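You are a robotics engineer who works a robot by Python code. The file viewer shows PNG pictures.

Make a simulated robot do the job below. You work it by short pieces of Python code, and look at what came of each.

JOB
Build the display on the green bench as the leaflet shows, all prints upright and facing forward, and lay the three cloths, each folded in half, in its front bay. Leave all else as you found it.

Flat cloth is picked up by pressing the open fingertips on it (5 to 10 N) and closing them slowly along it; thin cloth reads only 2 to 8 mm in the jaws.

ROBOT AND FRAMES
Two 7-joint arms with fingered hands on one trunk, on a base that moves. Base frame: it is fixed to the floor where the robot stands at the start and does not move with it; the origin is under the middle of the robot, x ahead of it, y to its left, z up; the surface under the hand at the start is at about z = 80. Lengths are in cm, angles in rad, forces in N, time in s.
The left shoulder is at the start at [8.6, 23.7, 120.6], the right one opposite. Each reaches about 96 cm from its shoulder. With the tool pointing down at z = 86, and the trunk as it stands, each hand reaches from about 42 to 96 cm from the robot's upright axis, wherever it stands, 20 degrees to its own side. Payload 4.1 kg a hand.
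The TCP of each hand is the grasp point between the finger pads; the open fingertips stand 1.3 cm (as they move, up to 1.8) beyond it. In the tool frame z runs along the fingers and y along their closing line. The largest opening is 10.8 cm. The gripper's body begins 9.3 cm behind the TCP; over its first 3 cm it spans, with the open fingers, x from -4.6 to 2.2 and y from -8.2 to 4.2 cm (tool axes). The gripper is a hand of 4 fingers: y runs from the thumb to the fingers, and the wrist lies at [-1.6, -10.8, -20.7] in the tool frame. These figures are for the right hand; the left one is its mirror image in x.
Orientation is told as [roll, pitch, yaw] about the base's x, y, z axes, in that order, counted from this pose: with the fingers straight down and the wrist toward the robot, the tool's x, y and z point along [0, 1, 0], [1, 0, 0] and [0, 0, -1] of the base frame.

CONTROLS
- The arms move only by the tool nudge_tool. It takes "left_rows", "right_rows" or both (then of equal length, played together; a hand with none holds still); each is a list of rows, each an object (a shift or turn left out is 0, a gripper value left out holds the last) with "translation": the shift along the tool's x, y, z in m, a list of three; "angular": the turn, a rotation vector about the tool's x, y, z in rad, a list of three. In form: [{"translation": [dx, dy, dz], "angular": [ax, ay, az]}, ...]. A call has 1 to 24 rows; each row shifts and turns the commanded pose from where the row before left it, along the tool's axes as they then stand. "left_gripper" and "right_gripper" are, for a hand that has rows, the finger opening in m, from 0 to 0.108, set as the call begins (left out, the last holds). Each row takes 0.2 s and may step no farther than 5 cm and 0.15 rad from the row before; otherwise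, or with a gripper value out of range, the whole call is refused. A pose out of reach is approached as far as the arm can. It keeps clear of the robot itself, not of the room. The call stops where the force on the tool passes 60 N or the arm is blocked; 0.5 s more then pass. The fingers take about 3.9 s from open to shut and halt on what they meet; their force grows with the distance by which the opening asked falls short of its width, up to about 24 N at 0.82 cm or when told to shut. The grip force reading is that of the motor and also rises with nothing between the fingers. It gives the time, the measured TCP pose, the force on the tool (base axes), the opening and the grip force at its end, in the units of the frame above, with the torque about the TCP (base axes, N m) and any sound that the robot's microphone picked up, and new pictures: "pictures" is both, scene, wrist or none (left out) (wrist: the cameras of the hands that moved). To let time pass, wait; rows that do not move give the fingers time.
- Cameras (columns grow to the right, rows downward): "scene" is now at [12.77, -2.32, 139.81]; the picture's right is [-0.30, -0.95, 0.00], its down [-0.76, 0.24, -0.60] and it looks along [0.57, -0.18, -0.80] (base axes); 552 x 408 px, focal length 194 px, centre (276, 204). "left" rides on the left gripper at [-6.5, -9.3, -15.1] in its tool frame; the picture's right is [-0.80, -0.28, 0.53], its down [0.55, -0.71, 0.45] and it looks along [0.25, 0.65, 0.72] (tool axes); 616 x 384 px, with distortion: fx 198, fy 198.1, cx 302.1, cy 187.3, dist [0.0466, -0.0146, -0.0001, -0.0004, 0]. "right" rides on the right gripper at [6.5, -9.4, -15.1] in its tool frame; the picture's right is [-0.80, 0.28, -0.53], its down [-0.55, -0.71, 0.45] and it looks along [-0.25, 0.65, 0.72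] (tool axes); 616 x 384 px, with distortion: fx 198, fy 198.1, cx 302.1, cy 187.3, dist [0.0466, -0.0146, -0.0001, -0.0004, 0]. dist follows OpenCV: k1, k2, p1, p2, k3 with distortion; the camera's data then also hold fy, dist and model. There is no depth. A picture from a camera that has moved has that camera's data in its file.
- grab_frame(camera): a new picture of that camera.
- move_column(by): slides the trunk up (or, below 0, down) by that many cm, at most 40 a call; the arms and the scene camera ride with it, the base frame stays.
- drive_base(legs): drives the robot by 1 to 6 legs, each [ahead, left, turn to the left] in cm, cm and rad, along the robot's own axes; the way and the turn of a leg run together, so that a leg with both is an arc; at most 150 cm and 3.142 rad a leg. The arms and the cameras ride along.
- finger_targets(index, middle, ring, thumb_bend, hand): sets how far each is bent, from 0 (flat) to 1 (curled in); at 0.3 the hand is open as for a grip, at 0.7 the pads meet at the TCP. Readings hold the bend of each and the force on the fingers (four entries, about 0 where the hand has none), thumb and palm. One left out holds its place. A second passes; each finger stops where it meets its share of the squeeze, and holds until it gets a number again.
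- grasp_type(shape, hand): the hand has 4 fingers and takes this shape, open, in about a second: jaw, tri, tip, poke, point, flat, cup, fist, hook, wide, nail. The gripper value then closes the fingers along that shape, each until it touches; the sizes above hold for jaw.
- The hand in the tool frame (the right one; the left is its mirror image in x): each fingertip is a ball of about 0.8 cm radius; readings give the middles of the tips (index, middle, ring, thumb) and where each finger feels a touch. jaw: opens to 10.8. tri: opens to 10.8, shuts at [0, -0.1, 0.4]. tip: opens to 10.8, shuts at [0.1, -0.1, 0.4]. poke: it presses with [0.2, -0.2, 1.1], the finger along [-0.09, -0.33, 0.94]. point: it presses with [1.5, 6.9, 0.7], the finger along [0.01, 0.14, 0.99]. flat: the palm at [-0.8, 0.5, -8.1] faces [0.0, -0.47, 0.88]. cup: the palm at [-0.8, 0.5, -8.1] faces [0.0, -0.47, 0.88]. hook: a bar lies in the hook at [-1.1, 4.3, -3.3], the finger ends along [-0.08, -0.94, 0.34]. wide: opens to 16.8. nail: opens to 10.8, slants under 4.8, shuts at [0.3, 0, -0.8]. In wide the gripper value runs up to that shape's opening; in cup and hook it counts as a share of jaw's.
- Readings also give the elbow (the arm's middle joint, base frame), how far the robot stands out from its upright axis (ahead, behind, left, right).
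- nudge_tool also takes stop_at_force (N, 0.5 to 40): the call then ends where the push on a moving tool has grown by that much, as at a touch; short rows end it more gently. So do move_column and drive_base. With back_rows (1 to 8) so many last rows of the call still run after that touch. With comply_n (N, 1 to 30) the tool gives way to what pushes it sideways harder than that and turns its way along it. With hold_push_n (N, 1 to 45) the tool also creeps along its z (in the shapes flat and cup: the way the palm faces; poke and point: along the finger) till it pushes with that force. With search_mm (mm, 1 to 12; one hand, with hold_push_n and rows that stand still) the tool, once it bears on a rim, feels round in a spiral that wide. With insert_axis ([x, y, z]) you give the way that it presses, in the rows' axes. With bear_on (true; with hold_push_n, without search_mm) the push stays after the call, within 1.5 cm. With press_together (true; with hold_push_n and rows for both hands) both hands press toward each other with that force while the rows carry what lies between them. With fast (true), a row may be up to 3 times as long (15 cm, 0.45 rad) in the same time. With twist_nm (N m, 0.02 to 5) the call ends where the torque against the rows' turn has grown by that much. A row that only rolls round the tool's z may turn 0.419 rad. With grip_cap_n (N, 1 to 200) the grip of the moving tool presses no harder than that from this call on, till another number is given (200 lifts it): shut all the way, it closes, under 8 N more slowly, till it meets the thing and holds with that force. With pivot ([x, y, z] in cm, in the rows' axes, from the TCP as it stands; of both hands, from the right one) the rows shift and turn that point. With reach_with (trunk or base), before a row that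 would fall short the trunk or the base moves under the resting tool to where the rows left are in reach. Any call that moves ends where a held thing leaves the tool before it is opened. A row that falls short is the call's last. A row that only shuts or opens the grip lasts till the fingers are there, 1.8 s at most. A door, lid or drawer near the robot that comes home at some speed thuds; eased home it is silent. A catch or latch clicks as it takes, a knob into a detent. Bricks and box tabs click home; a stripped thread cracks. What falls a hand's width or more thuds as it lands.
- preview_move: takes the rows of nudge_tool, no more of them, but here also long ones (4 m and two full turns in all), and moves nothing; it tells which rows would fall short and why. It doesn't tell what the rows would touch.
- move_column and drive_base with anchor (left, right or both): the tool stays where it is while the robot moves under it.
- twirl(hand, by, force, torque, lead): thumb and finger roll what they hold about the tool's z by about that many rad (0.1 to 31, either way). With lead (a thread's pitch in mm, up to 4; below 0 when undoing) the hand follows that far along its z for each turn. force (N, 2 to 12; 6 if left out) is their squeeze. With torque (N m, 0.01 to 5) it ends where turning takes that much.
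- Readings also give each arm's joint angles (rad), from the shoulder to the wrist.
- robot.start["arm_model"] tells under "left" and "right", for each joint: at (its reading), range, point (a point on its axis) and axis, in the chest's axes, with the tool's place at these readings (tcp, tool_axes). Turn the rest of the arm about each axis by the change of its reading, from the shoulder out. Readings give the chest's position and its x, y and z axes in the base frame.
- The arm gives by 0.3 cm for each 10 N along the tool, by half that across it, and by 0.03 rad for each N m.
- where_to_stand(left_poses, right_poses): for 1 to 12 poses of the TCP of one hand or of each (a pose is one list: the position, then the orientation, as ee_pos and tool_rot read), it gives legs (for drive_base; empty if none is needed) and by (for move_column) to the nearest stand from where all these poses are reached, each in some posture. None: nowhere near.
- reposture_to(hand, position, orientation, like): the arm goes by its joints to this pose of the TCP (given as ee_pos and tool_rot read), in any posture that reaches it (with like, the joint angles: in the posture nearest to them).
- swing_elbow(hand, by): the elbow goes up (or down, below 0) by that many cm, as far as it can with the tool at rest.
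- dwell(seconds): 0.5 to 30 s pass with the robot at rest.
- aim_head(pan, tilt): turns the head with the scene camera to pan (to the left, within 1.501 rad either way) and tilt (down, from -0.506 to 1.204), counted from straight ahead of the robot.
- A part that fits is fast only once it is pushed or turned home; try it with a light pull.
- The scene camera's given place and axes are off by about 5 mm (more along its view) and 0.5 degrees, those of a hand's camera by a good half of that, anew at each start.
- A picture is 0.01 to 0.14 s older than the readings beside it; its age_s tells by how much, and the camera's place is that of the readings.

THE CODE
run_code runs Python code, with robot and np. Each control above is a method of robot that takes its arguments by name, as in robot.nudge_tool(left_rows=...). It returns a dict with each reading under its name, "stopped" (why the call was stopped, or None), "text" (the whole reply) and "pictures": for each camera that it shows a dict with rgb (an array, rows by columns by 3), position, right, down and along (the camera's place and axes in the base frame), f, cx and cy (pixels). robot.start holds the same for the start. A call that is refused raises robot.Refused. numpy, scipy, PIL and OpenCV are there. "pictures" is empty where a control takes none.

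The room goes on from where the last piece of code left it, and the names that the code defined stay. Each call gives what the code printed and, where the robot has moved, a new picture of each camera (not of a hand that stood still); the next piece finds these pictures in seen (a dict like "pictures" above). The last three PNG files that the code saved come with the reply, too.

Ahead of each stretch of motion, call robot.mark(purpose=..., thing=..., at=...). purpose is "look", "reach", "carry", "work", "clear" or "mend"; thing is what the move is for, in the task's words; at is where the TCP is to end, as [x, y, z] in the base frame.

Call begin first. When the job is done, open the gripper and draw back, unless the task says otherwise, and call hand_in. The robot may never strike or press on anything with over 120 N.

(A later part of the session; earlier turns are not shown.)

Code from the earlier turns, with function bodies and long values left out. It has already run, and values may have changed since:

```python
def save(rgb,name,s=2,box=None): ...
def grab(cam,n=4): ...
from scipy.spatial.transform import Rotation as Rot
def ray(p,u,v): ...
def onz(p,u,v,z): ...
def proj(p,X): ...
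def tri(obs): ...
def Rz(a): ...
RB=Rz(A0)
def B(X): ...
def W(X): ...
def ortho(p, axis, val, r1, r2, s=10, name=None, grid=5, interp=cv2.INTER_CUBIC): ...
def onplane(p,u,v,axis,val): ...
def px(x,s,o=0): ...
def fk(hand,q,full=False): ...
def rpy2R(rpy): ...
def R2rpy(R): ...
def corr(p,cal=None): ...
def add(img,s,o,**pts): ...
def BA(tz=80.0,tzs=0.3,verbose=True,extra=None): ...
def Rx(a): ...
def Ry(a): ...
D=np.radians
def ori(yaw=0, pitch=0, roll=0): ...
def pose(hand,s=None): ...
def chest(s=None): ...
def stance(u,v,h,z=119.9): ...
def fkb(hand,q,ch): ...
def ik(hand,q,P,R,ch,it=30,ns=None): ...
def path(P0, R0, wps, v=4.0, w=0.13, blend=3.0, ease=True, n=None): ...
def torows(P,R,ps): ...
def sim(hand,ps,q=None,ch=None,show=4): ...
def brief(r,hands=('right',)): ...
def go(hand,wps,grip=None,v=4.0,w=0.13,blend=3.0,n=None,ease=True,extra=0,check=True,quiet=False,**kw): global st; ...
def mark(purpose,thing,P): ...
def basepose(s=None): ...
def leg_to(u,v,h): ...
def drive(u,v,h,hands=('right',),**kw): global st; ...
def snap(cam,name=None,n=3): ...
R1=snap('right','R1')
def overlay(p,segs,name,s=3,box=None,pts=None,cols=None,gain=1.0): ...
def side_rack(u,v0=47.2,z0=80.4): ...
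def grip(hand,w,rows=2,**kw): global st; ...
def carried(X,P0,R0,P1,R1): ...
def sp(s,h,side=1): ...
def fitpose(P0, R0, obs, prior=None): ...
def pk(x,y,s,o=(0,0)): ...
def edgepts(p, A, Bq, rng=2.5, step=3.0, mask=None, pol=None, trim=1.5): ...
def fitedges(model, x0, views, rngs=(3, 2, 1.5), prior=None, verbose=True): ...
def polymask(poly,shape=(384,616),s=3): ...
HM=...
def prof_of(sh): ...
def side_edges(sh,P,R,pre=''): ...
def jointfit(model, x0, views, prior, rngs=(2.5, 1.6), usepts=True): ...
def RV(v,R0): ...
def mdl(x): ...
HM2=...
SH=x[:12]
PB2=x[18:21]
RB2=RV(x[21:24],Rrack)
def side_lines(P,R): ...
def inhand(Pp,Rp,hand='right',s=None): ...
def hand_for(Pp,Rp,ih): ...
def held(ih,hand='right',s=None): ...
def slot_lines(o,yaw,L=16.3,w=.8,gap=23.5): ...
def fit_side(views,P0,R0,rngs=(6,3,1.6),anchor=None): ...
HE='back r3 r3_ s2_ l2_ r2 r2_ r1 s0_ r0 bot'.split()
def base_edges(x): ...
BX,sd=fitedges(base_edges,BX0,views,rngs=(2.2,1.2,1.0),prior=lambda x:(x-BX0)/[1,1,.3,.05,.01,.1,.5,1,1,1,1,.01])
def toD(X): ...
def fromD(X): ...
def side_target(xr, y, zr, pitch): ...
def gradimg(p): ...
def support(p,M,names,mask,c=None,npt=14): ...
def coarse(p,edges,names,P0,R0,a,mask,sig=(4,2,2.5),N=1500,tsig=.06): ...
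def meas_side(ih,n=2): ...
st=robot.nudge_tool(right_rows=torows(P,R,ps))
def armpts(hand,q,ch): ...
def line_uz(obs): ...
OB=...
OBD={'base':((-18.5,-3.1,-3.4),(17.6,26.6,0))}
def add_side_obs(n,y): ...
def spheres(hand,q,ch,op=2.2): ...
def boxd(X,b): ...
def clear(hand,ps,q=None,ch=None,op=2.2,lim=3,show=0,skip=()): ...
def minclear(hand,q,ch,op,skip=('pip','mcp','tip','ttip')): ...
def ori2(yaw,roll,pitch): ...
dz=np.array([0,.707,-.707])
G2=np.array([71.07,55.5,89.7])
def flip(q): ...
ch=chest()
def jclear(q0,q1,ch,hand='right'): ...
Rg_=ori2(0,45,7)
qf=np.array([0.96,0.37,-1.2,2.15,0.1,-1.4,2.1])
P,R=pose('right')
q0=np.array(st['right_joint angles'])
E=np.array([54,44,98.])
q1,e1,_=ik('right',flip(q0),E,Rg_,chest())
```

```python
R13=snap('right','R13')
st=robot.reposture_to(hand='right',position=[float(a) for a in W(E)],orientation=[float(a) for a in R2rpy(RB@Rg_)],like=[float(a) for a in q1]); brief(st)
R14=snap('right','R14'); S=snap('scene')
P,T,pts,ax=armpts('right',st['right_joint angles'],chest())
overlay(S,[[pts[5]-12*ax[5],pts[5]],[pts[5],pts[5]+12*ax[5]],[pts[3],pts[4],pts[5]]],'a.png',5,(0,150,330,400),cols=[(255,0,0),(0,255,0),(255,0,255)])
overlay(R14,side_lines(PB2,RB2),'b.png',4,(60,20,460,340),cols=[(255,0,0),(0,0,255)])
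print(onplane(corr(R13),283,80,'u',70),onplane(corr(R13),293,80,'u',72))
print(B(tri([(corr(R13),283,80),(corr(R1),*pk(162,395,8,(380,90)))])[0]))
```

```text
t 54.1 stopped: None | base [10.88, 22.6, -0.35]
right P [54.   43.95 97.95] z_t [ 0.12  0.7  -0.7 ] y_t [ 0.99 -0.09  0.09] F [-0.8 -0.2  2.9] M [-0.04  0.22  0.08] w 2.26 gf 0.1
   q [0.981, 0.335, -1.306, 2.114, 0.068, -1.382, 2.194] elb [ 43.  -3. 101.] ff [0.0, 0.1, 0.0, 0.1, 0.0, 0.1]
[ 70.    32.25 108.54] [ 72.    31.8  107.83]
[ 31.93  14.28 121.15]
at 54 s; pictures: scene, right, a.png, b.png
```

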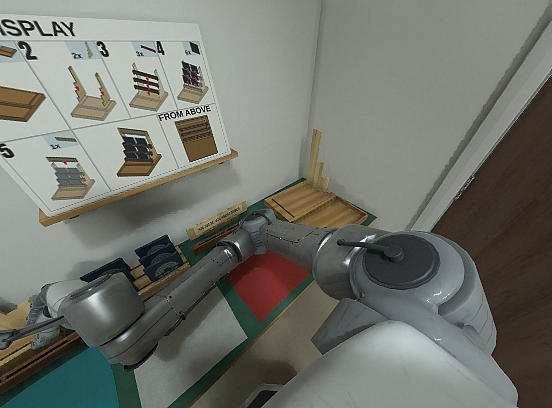

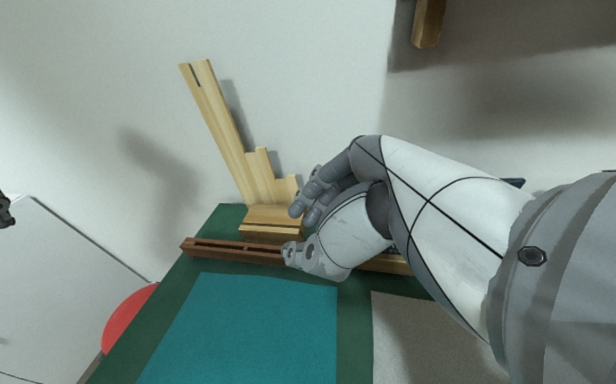

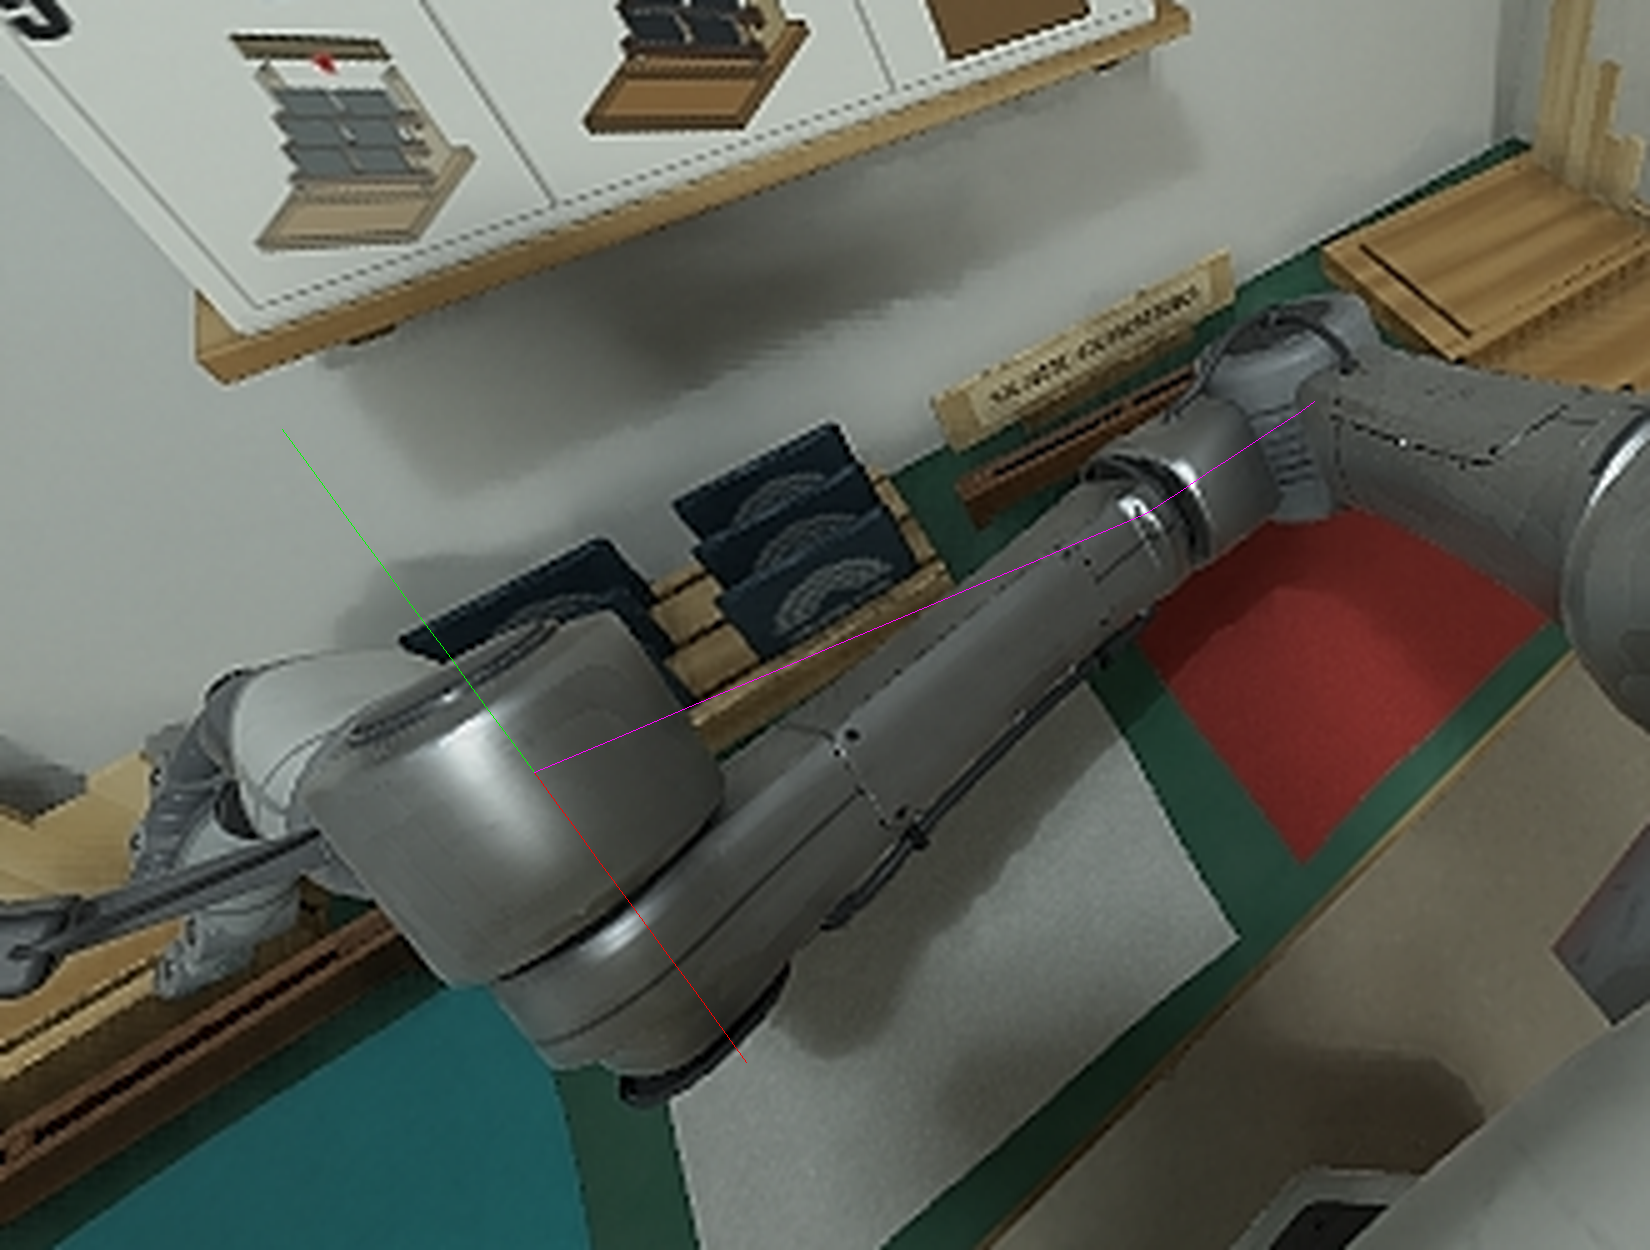

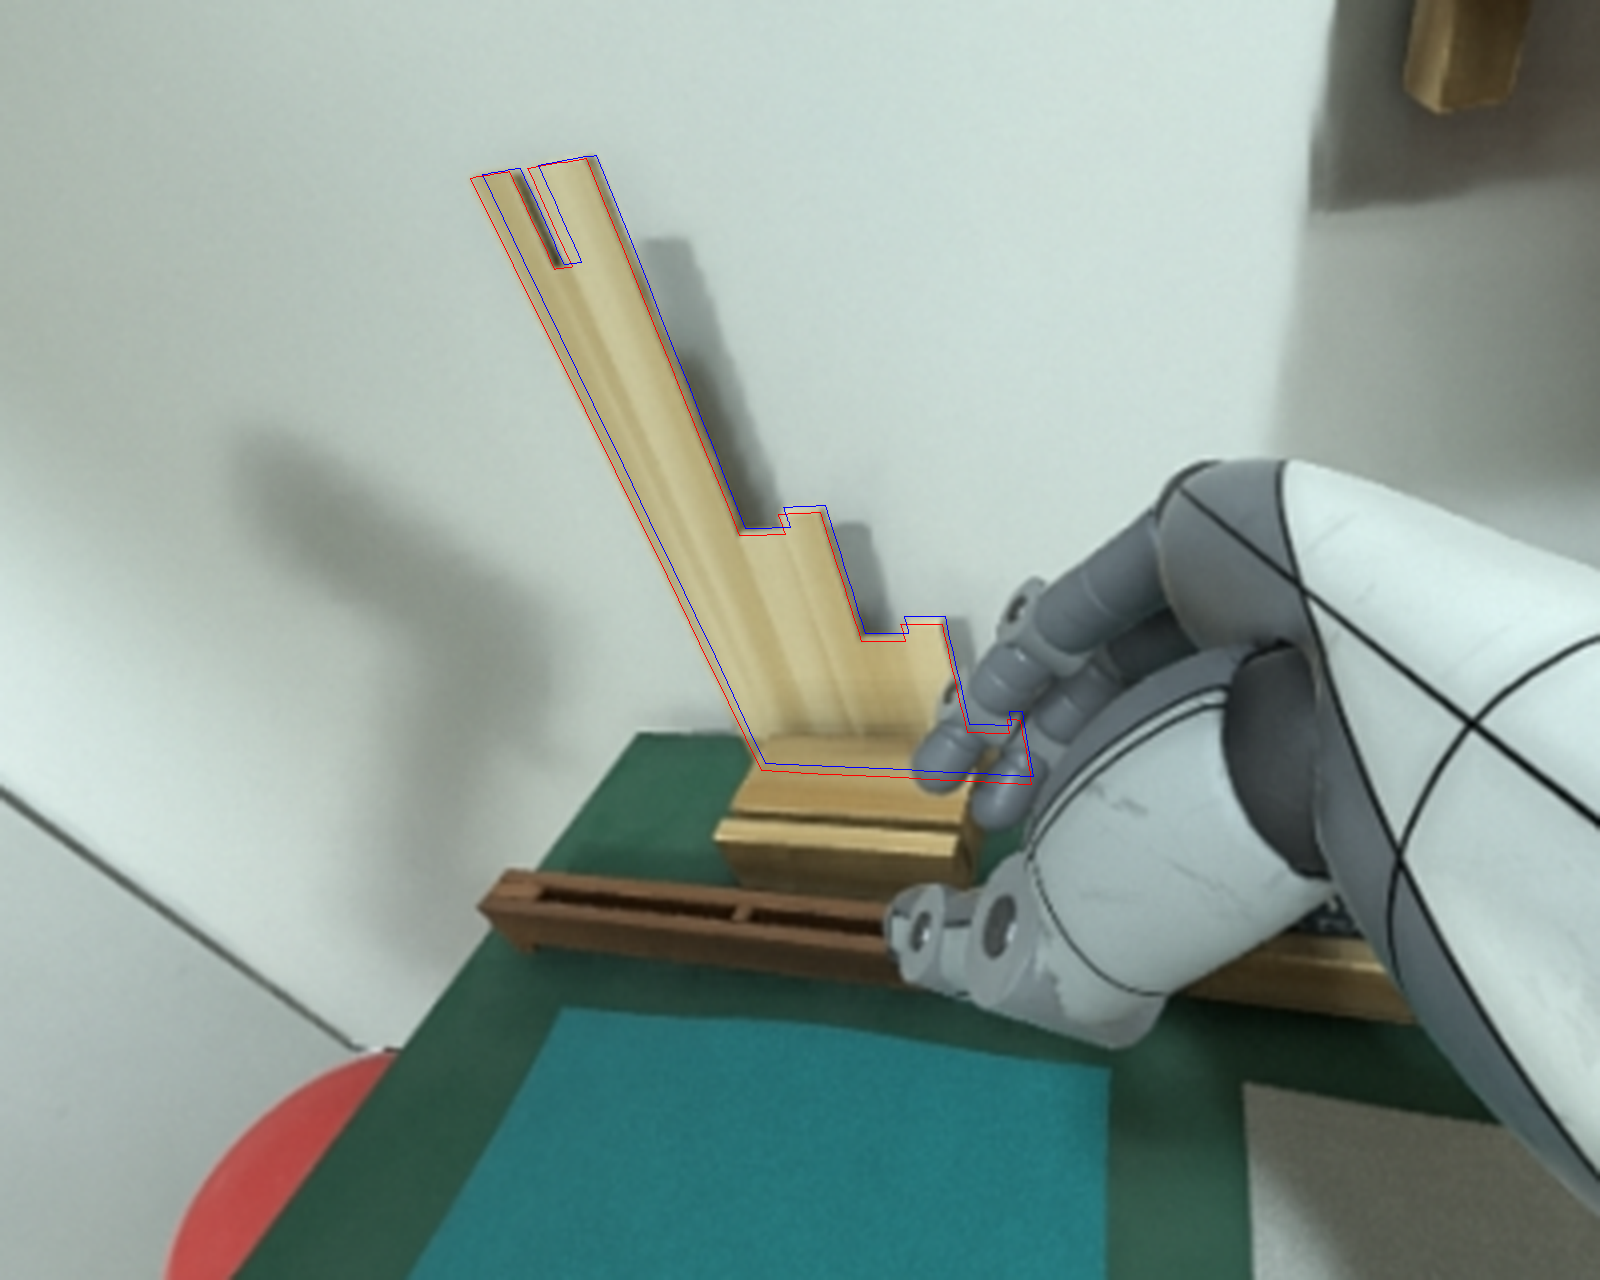

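```python
OB['brk2']=((69.5,28.5,107.5),(77,32.5,112)); OB['brk1']=((69.5,-8,107.5),(77,-4,112))
G2=np.array([71.12,56.8,90.8]); Rg_=ori2(0,45,6); pre=G2-8.5*dz
wps=[(pre+[-4,-1,.3],Rg_),(pre,Rg_),(pre+2.5*dz,Rg_)]
clear('right',path(*pose('right'),wps+[(G2,Rg_),(G2+[0,0,4],Rg_),(G2+[-8,0,7],Rg_)],v=2,blend=1),op=2)
go('right',wps,v=3,blend=1.5,grip=1.9)
p=snap('right'); overlay(p,side_lines(PB2,RB2),'b.png',4,(60,20,460,340),cols=[(255,0,0),(0,0,255)]); print(st['right_fingertips'])
Pp,Rp=fit_side([(p,'back r3 r3_ s2_ l2_ r2 r2_ t0_ t1_'.split(),HM2,.3)],PB2,RB2); print(Pp,PB2)
```

```text
rows 22 ikerr 0.0 [(('pip', 'wall'), (0.9, 15)), (('wrist', 'shelf'), (1.6, 10)), (('mcp', 'wall'), (1.9, 15)), (('tip', 'wall'), (2.7, 15))]
t 56.7 stopped: None | base [10.88, 22.6, -0.35]
right P [71.13 52.63 95.03] z_t [ 0.1   0.7  -0.71] y_t [ 0.99 -0.08  0.07] F [-2.2  1.1  1.9] M [-0.13  0.04 -0.34] w 2.0 gf 0.1
   q [1.157, 0.138, -1.248, 1.386, 0.258, -0.897, 2.072] elb [ 46.   6. 105.] ff [0.0, 0.0, 0.0, 0.0, 0.0, 0.0]
  > right joints allow a turn about the tool's z of: [1.396, -1.92]
[[0.88, 1.67, 0.37], [-1.01, 1.71, 0.46], [-2.8, 1.88, 0.12], [-0.14, -1.78, 0.29]]
r:back(101) -0.0 r:r3(74) -0.1 r:r3_(73) +0.0 r:s2_(7) +0.1 r:l2_(6) +0.0 r:r2(9) -0.0 r:r2_(7) +0.3 r:t0_(11) -0.2 r:t1_(6) +0.1
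d [-0.04 -0.08  0.05] [ 0.03 -0.01 -0.1 ] sd [0.03 0.03 0.01] [0.12 0.12 0.1 ]
[71.01 47.03 80.89] [71.07 47.1  80.84]
at 57 s; pictures: scene, right, b.png
```

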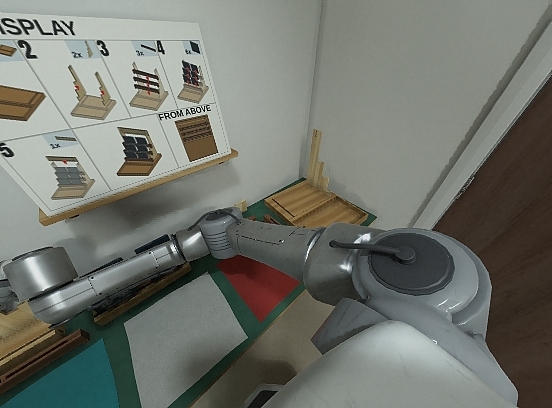

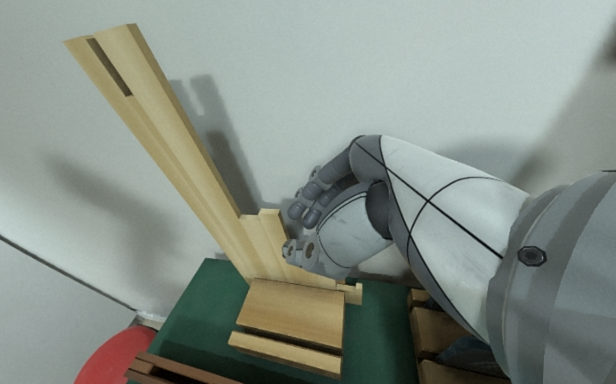

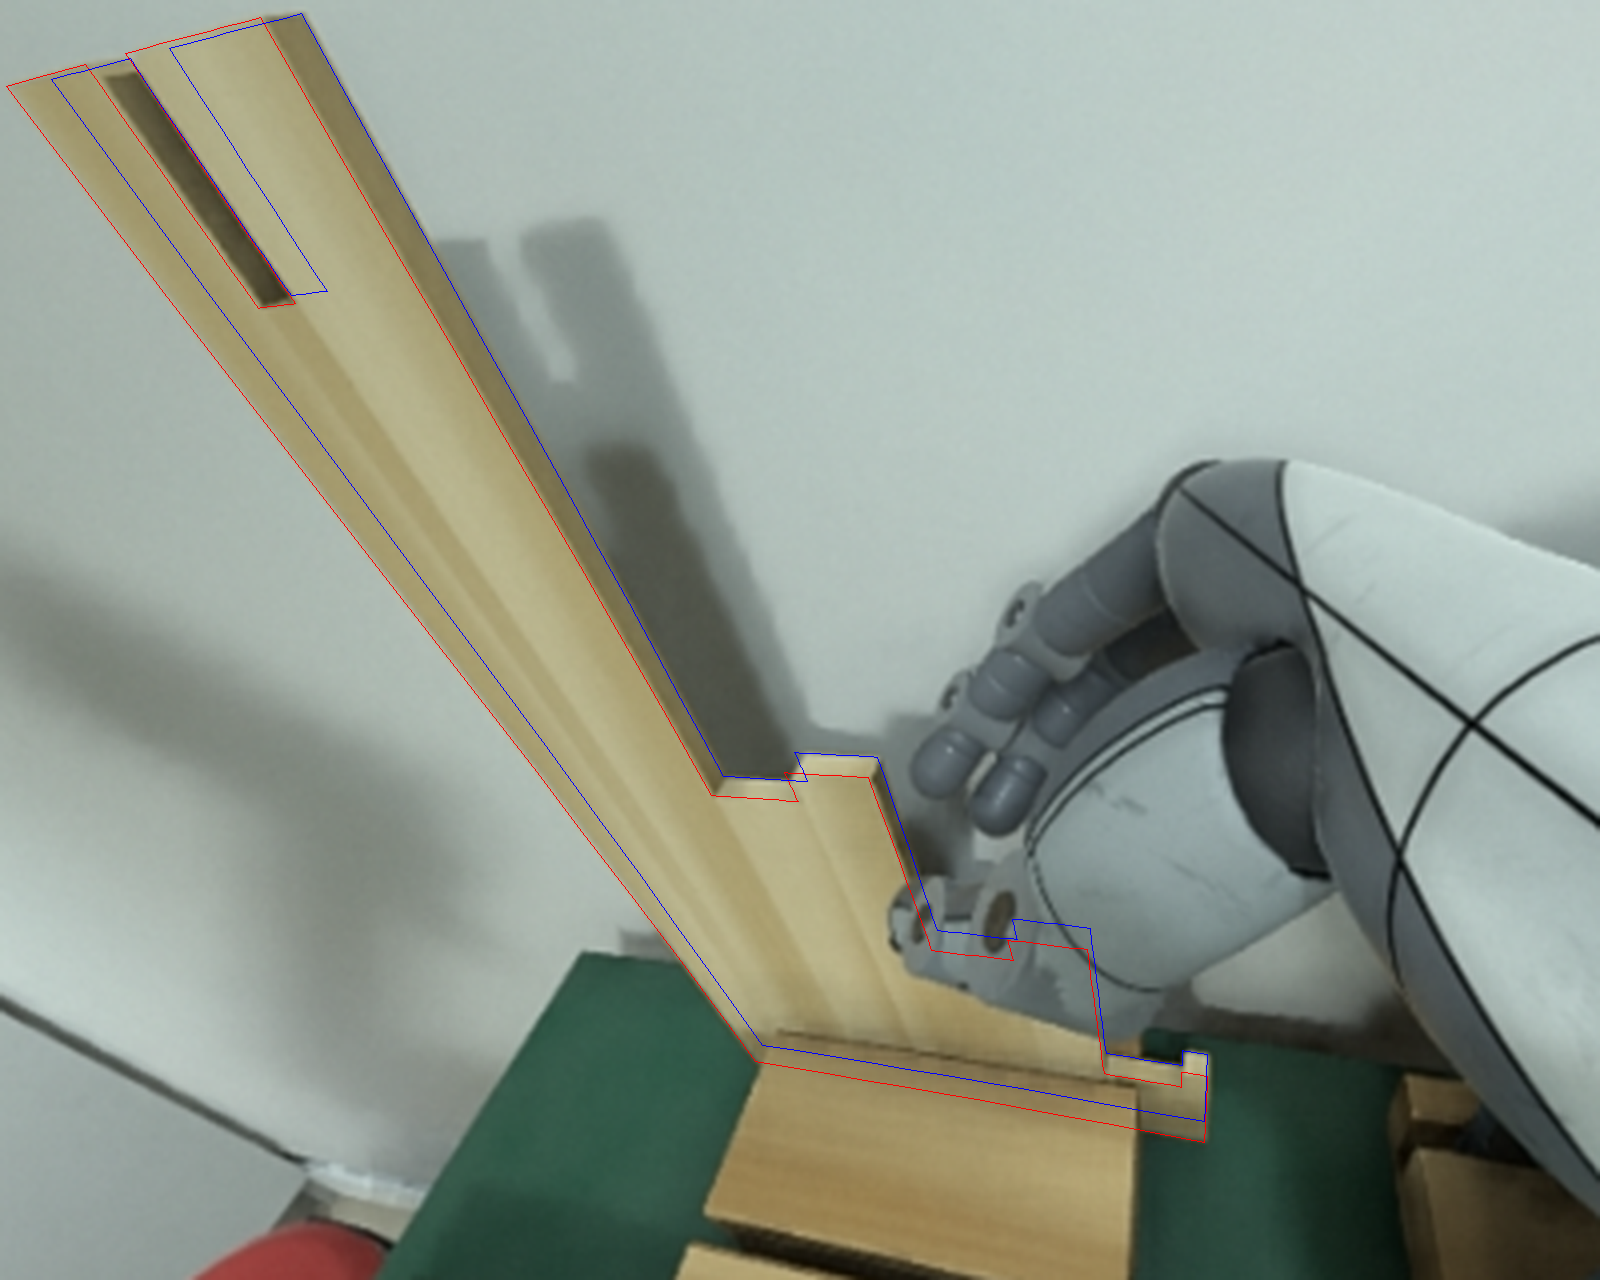

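```python
G2=np.array([71.17,56.7,90.8])
go('right',[(G2,Rg_)],v=2.0)
grip('right',0,rows=3,grip_cap_n=12)
stG2=st; ihB=inhand(Pp,Rp)
mark('carry','second stepped side',(62,52,99))
P,R=pose('right')
go('right',[(P+[0,0,3.6],R),(P+[-3,0,6],R),(P+[-9,-3,8],ori2(0,45,2))],v=1.6,blend=1)
ANC=np.array([9.9,0,9.7])
def meas_side(ih,n=2,extra=(),sig=(4,2,2.5),names=None):
    p=snap('right',None,n); names=names or HE
    Pp,Rp=coarse(p,lambda P,R:side_edges(SH,P,R),names,*held(ih),ANC,HM,sig=sig)
    Pp,Rp=fit_side([(p,names,HM,.3)]+list(extra),Pp,Rp,rngs=(3,1.8,1.3),anchor=ANC)
    print('front',toD(Pp),'rear',toD(Pp+Rp@[SH[0],0,0]),'rot',np.degrees(Rot.from_matrix(Rz(-BX[3])@Rp).as_rotvec()),st['right_fingertips'])
    M=base_edges(BX)
    overlay(p,side_lines(Pp,Rp)[:1]+[list(M[k]) for k in ('Rl','Rr','Ll','Lr') if abs(toD(M[k][0])[1]-toD(Pp)[1])<8],'a.png',7,(220,140,450,340),cols=[(255,0,0)]+[(0,0,255)]*4)
    return inhand(Pp,Rp),p
ihB1,p=meas_side(ihB,sig=(4,2,4))
```

```text
t 58.5 stopped: None | base [10.88, 22.6, -0.35]
right P [71.15 56.69 90.88] z_t [ 0.11  0.7  -0.7 ] y_t [ 0.99 -0.08  0.07] F [-2.7  1.   1.9] M [ 0.02 -0.07 -0.4 ] w 2.0 gf 0.0
   q [1.127, 0.0, -1.264, 1.171, 0.178, -0.798, 2.089] elb [ 44.  11. 103.] ff [0.0, 0.0, 0.0, 0.0, 0.1, 0.0]
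  > right joints allow a turn about the tool's z of: [0.873, -1.571]
t 60.6 stopped: None | base [10.88, 22.6, -0.35]
right P [71.18 56.69 90.85] z_t [ 0.11  0.7  -0.7 ] y_t [ 0.99 -0.07  0.08] F [-1.6  0.6  2.6] M [-0.01 -0.05 -0.31] w 0.3 gf 11.8
   q [1.127, 0.0, -1.264, 1.171, 0.176, -0.796, 2.089] elb [ 44.  11. 103.] ff [4.8, 4.2, 2.9, 0.0, 11.0, 0.1]
  > left_mean force: [0.61, 0.51, 0.07]
  > right_mean force: [-1.61, 1.27, 2.44]
  > right_touch: [[0.77, -0.04, 0.28], [-0.95, -0.01, 0.36], [-2.68, 0.14, -0.04], [0.08, -0.61, 0.28]]
  > right joints allow a turn about the tool's z of: [0.873, -1.571]
   tips [[0.8, 0.62, 0.34], [-1.0, 0.59, 0.38], [-2.65, 0.75, 0.03], [0.11, -1.09, 0.31]]
t 63.5 stopped: None | base [10.88, 22.6, -0.35]
right P [62.17 53.71 98.94] z_t [ 0.03  0.71 -0.71] y_t [ 1.   -0.03  0.02] F [-1.7  1.   1.9] M [-0.11  0.   -0.24] w 0.26 gf 11.9
   q [1.15, 0.157, -1.227, 1.681, 0.295, -1.133, 2.101] elb [ 46.   5. 105.] ff [6.0, 3.9, 0.9, 0.0, 10.9, 0.0]
  > right_touch: [[0.93, 0.19, 0.4], [-0.83, 0.03, 0.37], [-2.74, -0.11, 0.0], [-0.03, -0.51, 0.35]]
  > right joints allow a turn about the tool's z of: [1.571, -2.967]
r:back(104) +0.0 r:r3(64) -0.1 r:r3_(62) -0.0 r:s2_(7) -0.1 r:l2_(6) -0.0 r:r1(10) +0.0 r:s0_(8) +0.1 r:r0(7) +0.1 r:bot(47) +0.0
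d [-0.    0.05 -0.06] [-0.61  0.97  0.56] sd [0.01 0.01 0.02] [0.07 0.08 0.08]
front [ 2.6  94.82  5.87] rear [  1.84 110.88   5.39] rot [ 2.63  5.51 92.58] [[0.76, 0.68, 0.42], [-1.0, 0.59, 0.38], [-2.77, 0.48, 0.01], [0.11, -1.09, 0.31]]
at 64 s; pictures: scene, right, a.png
```

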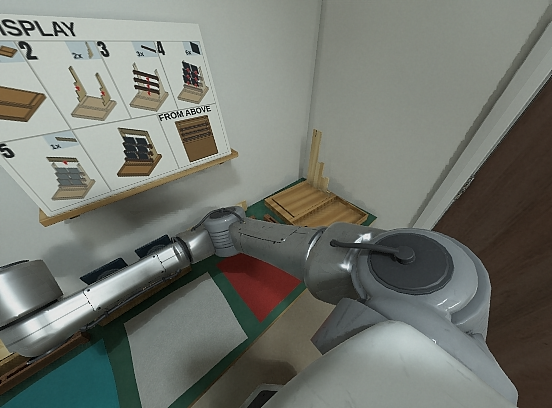

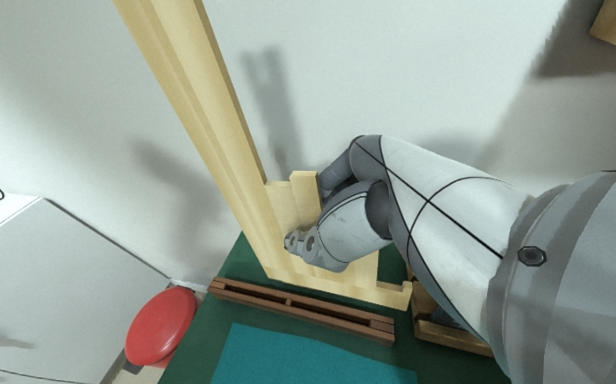

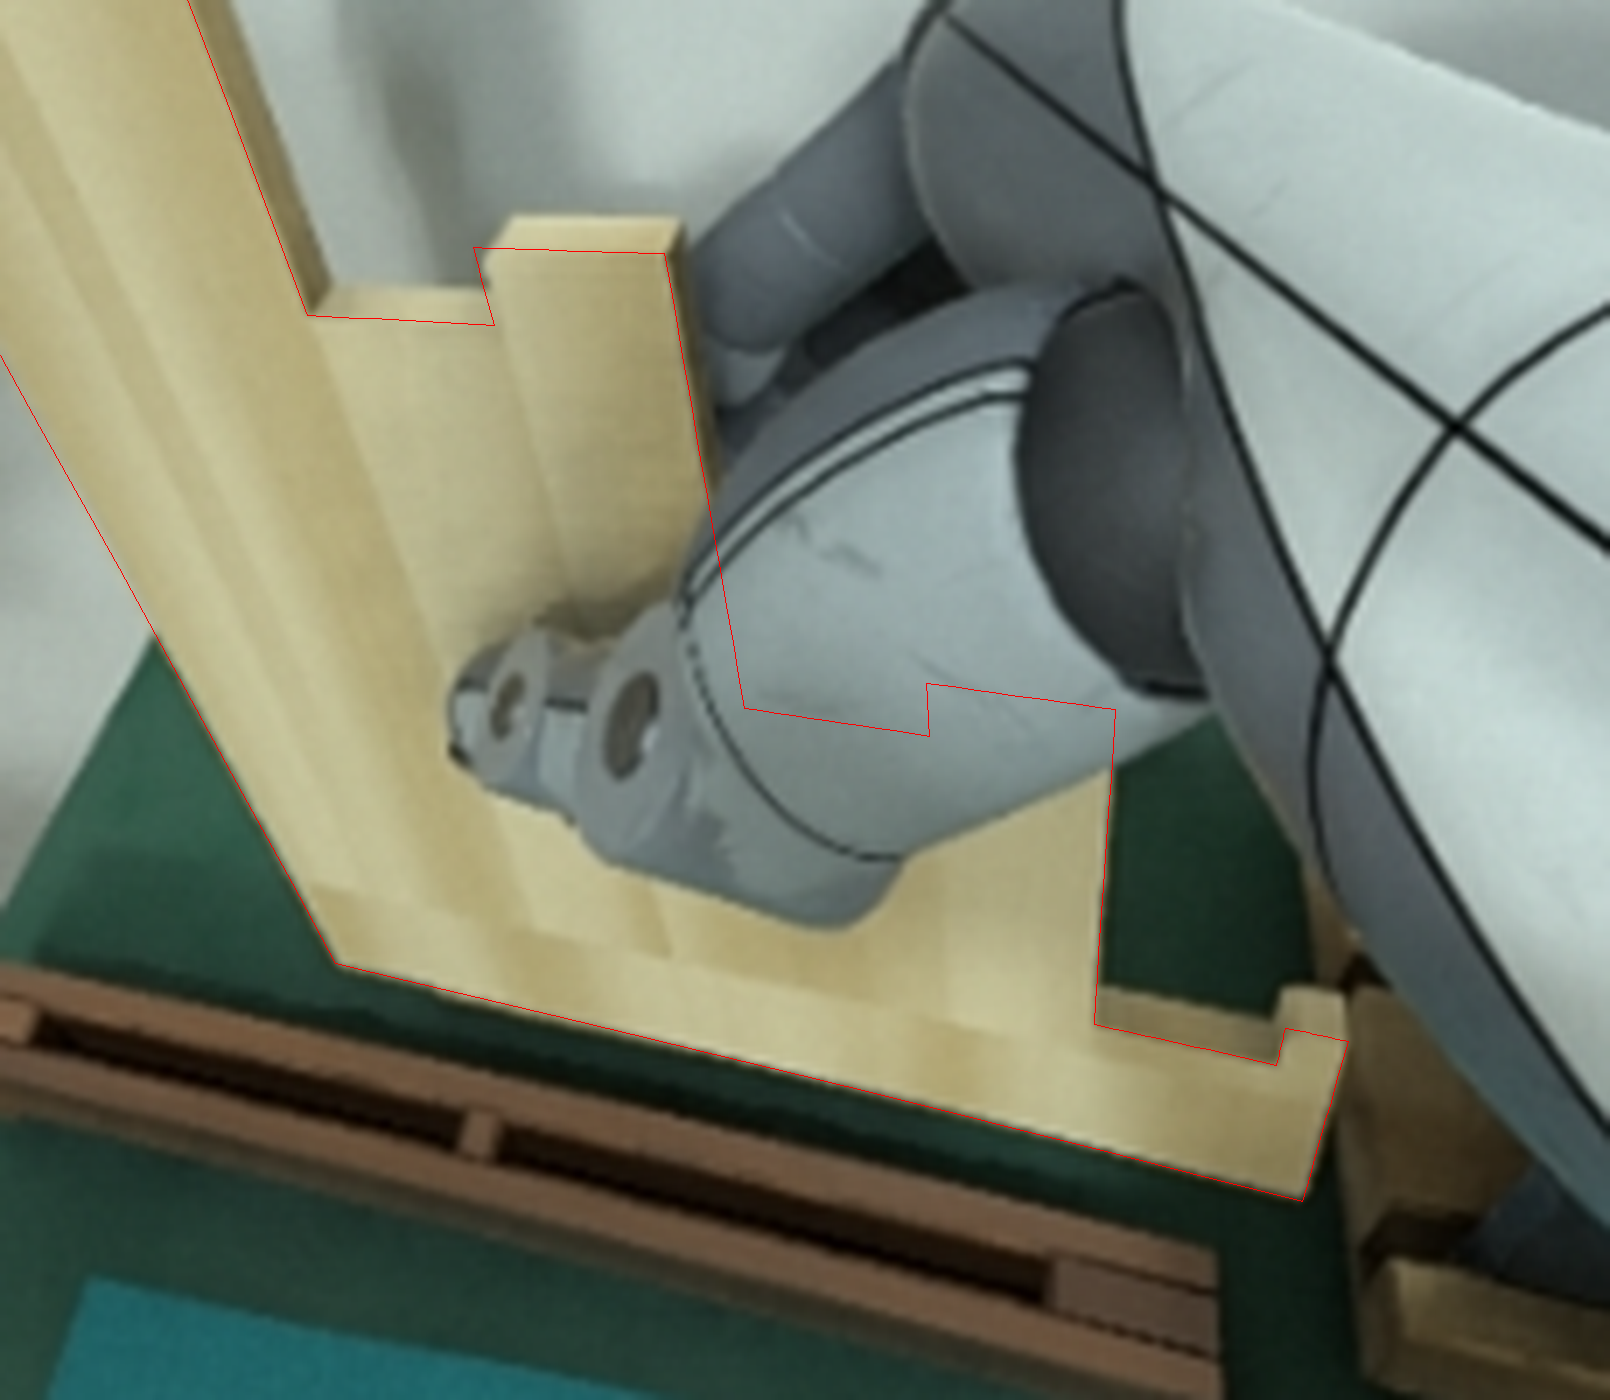

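```python
def objclear(ps,ih,pts,skip=()):
    best={}
    for i,(P,R) in enumerate(ps):
        X=P+(ih[0]+pts@ih[1].T)@R.T
        for k,b,Y in [(k,b,X) for k,b in OB.items()]+[(k,b,toD(X)) for k,b in OBD.items()]:
            d=np.linalg.norm(np.maximum(np.maximum(np.array(b[0])-Y,Y-np.array(b[1])),0),axis=1).min()
            if d<best.get(k,(4,))[0] and k not in skip: best[k]=(round(float(d),1),i)
    print('obj',sorted(best.items(),key=lambda a:a[1]))
pr=prof_of(SH); SPT=np.vstack([np.linspace([a[0],0,a[1]],[b[0],0,b[1]],8) for a,b in zip(pr[:-1],pr[1:])])
Pt,Rt=hand_for(*side_target(16.1,23.5,1.3,2.5),ihB1); Rl=Rz(D(94.2))@Rt
wps=[((57,40,102),Rl),((57.5,3,102),Rz(D(-4))@Rl),((57.5,-15,101),Rz(D(-42))@Rl),(Pt+[-1.5,2,3.5],Rz(D(14))@Rt),(Pt,Rt)]
ps=path(*pose('right'),wps,v=4.8,w=.14,blend=4); clear('right',ps,show=3,op=.5); objclear(ps,ihB1,SPT)
print(robot.preview_move(right_rows=torows(*pose('right'),ps[::-1][::2][::-1]))['text'])
```

```text
2 [ 58.9  45.2 100.8] [ 1.08  0.36 -1.22  1.99  0.26 -1.22  2.09] elb [ 45.  -3. 105.] err 0.0
5 [ 57.1  31.9 102. ] [ 0.95  0.7  -1.16  2.3   0.26 -1.18  2.05] elb [ 41. -16. 105.] err 0.0
8 [ 57.3  18.1 102. ] [ 0.78  1.09 -1.04  2.42  0.35 -0.91  1.98] elb [ 32. -28. 110.] err 0.0
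11 [ 57.5   4.4 102. ] [ 0.57  1.47 -0.91  2.37  0.43 -0.51  1.94] elb [ 21. -35. 118.] err 0.0
14 [ 57.5  -6.9 101.5] [ 0.16  1.61 -0.6   2.35  0.15 -0.56  2.31] elb [ 14. -37. 120.] err 0.0
17 [ 58.1 -16.7 100.6] [-0.05  1.64 -0.45  2.32  0.06 -0.82  2.58] elb [ 12. -37. 121.] err 0.0
20 [ 60.5 -23.4  99.1] [ 0.13  1.48 -0.55  2.26  0.14 -1.24  2.62] elb [ 14. -37. 116.] err 0.0
23 [ 62.6 -27.8  95.6] [ 0.31  1.27 -0.65  2.09  0.12 -1.59  2.68] elb [ 19. -34. 109.] err 0.0
24 [ 62.9 -28.1  95. ] [ 0.32  1.24 -0.66  2.06  0.12 -1.63  2.69] elb [ 20. -34. 108.] err 0.0
rows 25 ikerr 0.0 []
obj [('coasters', (0.1, 0)), ('shelf', (1.1, 17)), ('base', (1.3, 24)), ('leaflet', (2.4, 16))]
every row is in reach
right fingertips at the last pose, as now bent (base frame): [[49.9, -49.4, 95.2], [48.7, -48.9, 93.9], [47.4, -48.3, 93.0], [50.1, -47.6, 94.6]]
at 64 s; pictures: scene
```

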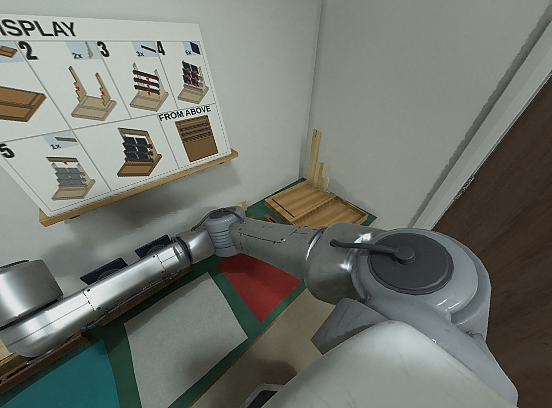

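```python
wps=[((56.5,52,102),Rl),((57,3,102),Rz(D(-3))@Rl),((56.5,-19,101.5),Rz(D(-42))@Rl),(Pt+[-3,0,4],Rz(D(18))@Rt),(Pt,Rt)]
ps=path(*pose('right'),wps,v=4.8,w=.14,blend=3); clear('right',ps,op=.5); objclear(ps,ihB1,SPT)
mark('carry','second stepped side',Pt-[0,0,3.3])
go('right',wps[:4],v=4.8,w=.14,blend=3,quiet=True); brief(st)
ihB2,p=meas_side(ihB1)
```

```text
rows 25 ikerr 0.0 []
obj [('coasters', (1.2, 0)), ('base', (1.3, 24)), ('shelf', (3.4, 16))]
t 69.4 stopped: None | base [10.88, 22.6, -0.35]
right P [ 60.19 -28.2   98.74] z_t [ 0.7   0.1  -0.71] y_t [ 0.24 -0.96  0.11] F [-0.8 -0.1  1.1] M [0.29 0.27 0.08] w 0.3 gf 12.1
   q [0.028, 1.485, -0.431, 2.203, 0.152, -1.229, 2.628] elb [ 13. -37. 115.] ff [5.0, 4.3, 0.5, 0.0, 9.8, 0.1]
  > right_touch: [[0.88, 0.26, 0.33], [-0.86, -0.07, 0.3], [-2.71, -0.1, -0.01], [-0.06, -0.54, 0.28]]
  > right joints allow a turn about the tool's z of: [1.222, -1.222]
r:back(103) -0.0 r:r3(7) -0.2 r:r3_(62) -0.0 r:s2_(7) +0.0 r:l2_(4) -0.1 r:r1(10) +0.1 r:s0_(6) +0.3 r:r0(3) -0.0 r:bot(42) +0.0
d [-0.09  0.04  0.09] [-0.13 -0.47  0.21] sd [0.01 0.01 0.02] [0.07 0.09 0.09]
front [-2.25 20.25  5.64] rear [13.06 25.16  5.11] rot [-0.75  1.79 17.76] [[0.76, 0.68, 0.42], [-0.84, 0.53, 0.41], [-2.74, 0.6, 0.16], [0.11, -1.09, 0.31]]
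at 69 s; pictures: scene, right, a.png
```

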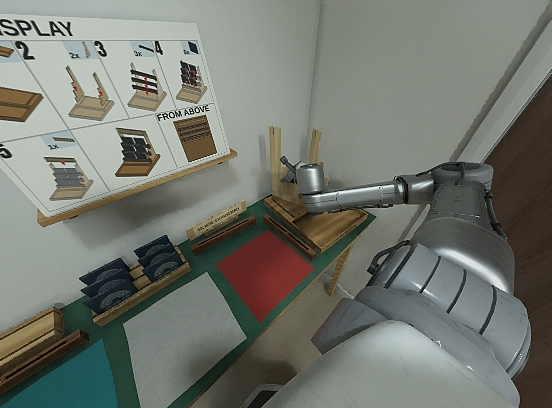

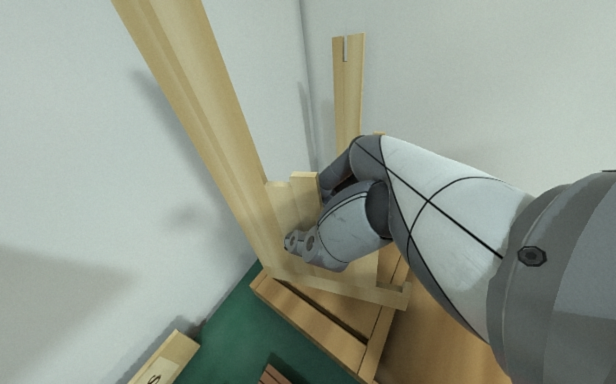

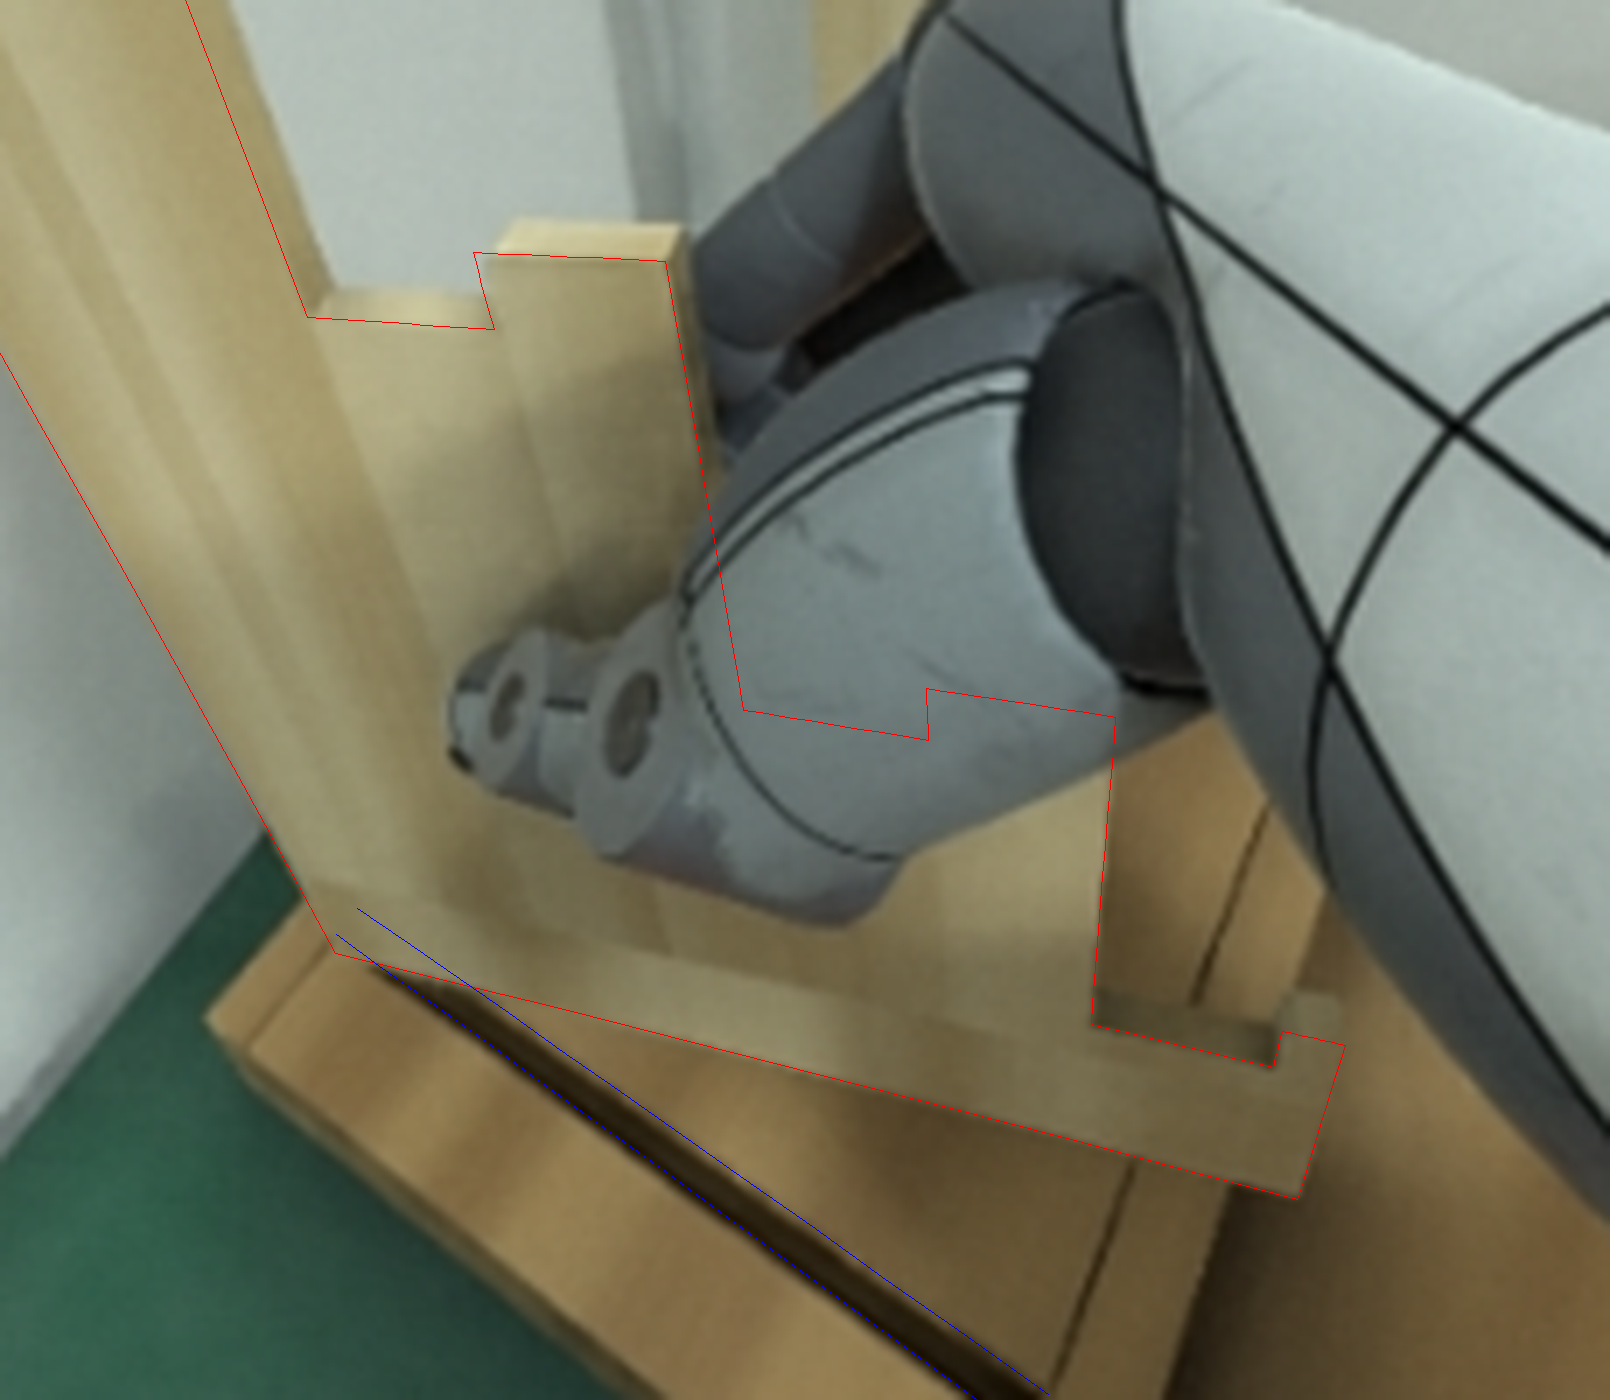

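```python
R15=p
def slotfit(p,names,mask,y0,rngs=(3,1.5)):
    def m(x):
        R=Rz(BX[3]+x[1]); c=fromD([8,y0+x[0],0]); f=lambda a,b:c+R@[a,b,0]; w=.365
        return {'l':(f(-8,w),f(8.2,w)),'r':(f(-8,-w),f(8.2,-w)),'l2':(f(-8,w),f(5,w)),'r2':(f(-8,-w),f(3,-w)),'rf':(f(-8,-w),f(-2,-w))}
    x,sd=fitedges(m,[0,0],[(p,names,mask,.3)],rngs,prior=lambda x:[x[0]/.5,x[1]/.01]); print('slot dy',x[0],'dyaw',np.degrees(x[1])); return x
xs=slotfit(p,['l2','r2'],HM,23.5)
print([toD(onplane(corr(p),*pk(a,b,7,(220,140)),'z',BX[2])) for a,b in ((1055,1380),(1130,1170),(250,1045),(205,1017))])
YL=23.5+xs[0]
go('right',[hand_for(*side_target(16.0,YL,1.6,2.8),ihB2),hand_for(*side_target(16.1,YL,.6,2.8),ihB2)],v=1.6,w=.09,blend=.7)
ihB3,p=meas_side(ihB2,sig=(1.5,1.5,1.5))
xs=slotfit(p,['l'],HM,23.5)
print([toD(onplane(corr(p),*pk(a,b,7,(220,140)),'z',BX[2])) for a,b in ((1055,1380),)])
```

```text
r:l2(34) +0.0 r:r2(29) +0.0
slot dy 0.11993775971070406 dyaw 0.13405950956686333
[array([-0.01, 22.88,  0.  ]), array([ 0.03, 19.09,  0.  ]), array([16.21, 26.67,  0.  ]), array([17.55, 26.79,  0.  ])]
t 71.3 stopped: None | base [10.88, 22.6, -0.35]
right P [ 63.02 -28.15  94.38] z_t [ 0.68 -0.12 -0.72] y_t [-0.06 -0.99  0.1 ] F [-0.   0.4 -1.7] M [ 0.11 -0.02  0.1 ] w 0.3 gf 11.6
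   q [0.3, 1.206, -0.621, 2.065, 0.105, -1.632, 2.656] elb [ 20. -34. 106.] ff [4.8, 4.0, 0.5, 0.0, 9.2, 0.1]
  > right_touch: [[0.9, 0.13, 0.22], [-0.9, -0.08, 0.34], [-2.7, 0.03, 0.15], [0.06, -0.45, 0.37]]
  > right joints allow a turn about the tool's z of: [0.873, -1.92]
r:back(104) -0.0 r:r3(60) -0.0 r:r3_(62) -0.0 r:s2_(7) +0.1 r:l2_(5) -0.2 r:r1(7) +0.1 r:s0_(5) +0.2 r:r0(4) -0.0 r:bot(47) +0.0
d [-0.01 -0.01 -0.05] [0.52 0.3  0.52] sd [0.01 0.01 0.02] [0.08 0.07 0.09]
front [ 0.05 23.69  1.43] rear [16.12 23.68  0.68] rot [ 0.02  2.65 -0.04] [[0.76, 0.68, 0.42], [-0.84, 0.53, 0.41], [-2.82, 0.47, 0.07], [0.11, -1.09, 0.31]]
r:l(37) +0.1
slot dy -0.08781043413431337 dyaw -1.4603732062066994
[array([ 3.11, 26.71,  0.  ])]
at 71 s; pictures: scene, right, a.png
```

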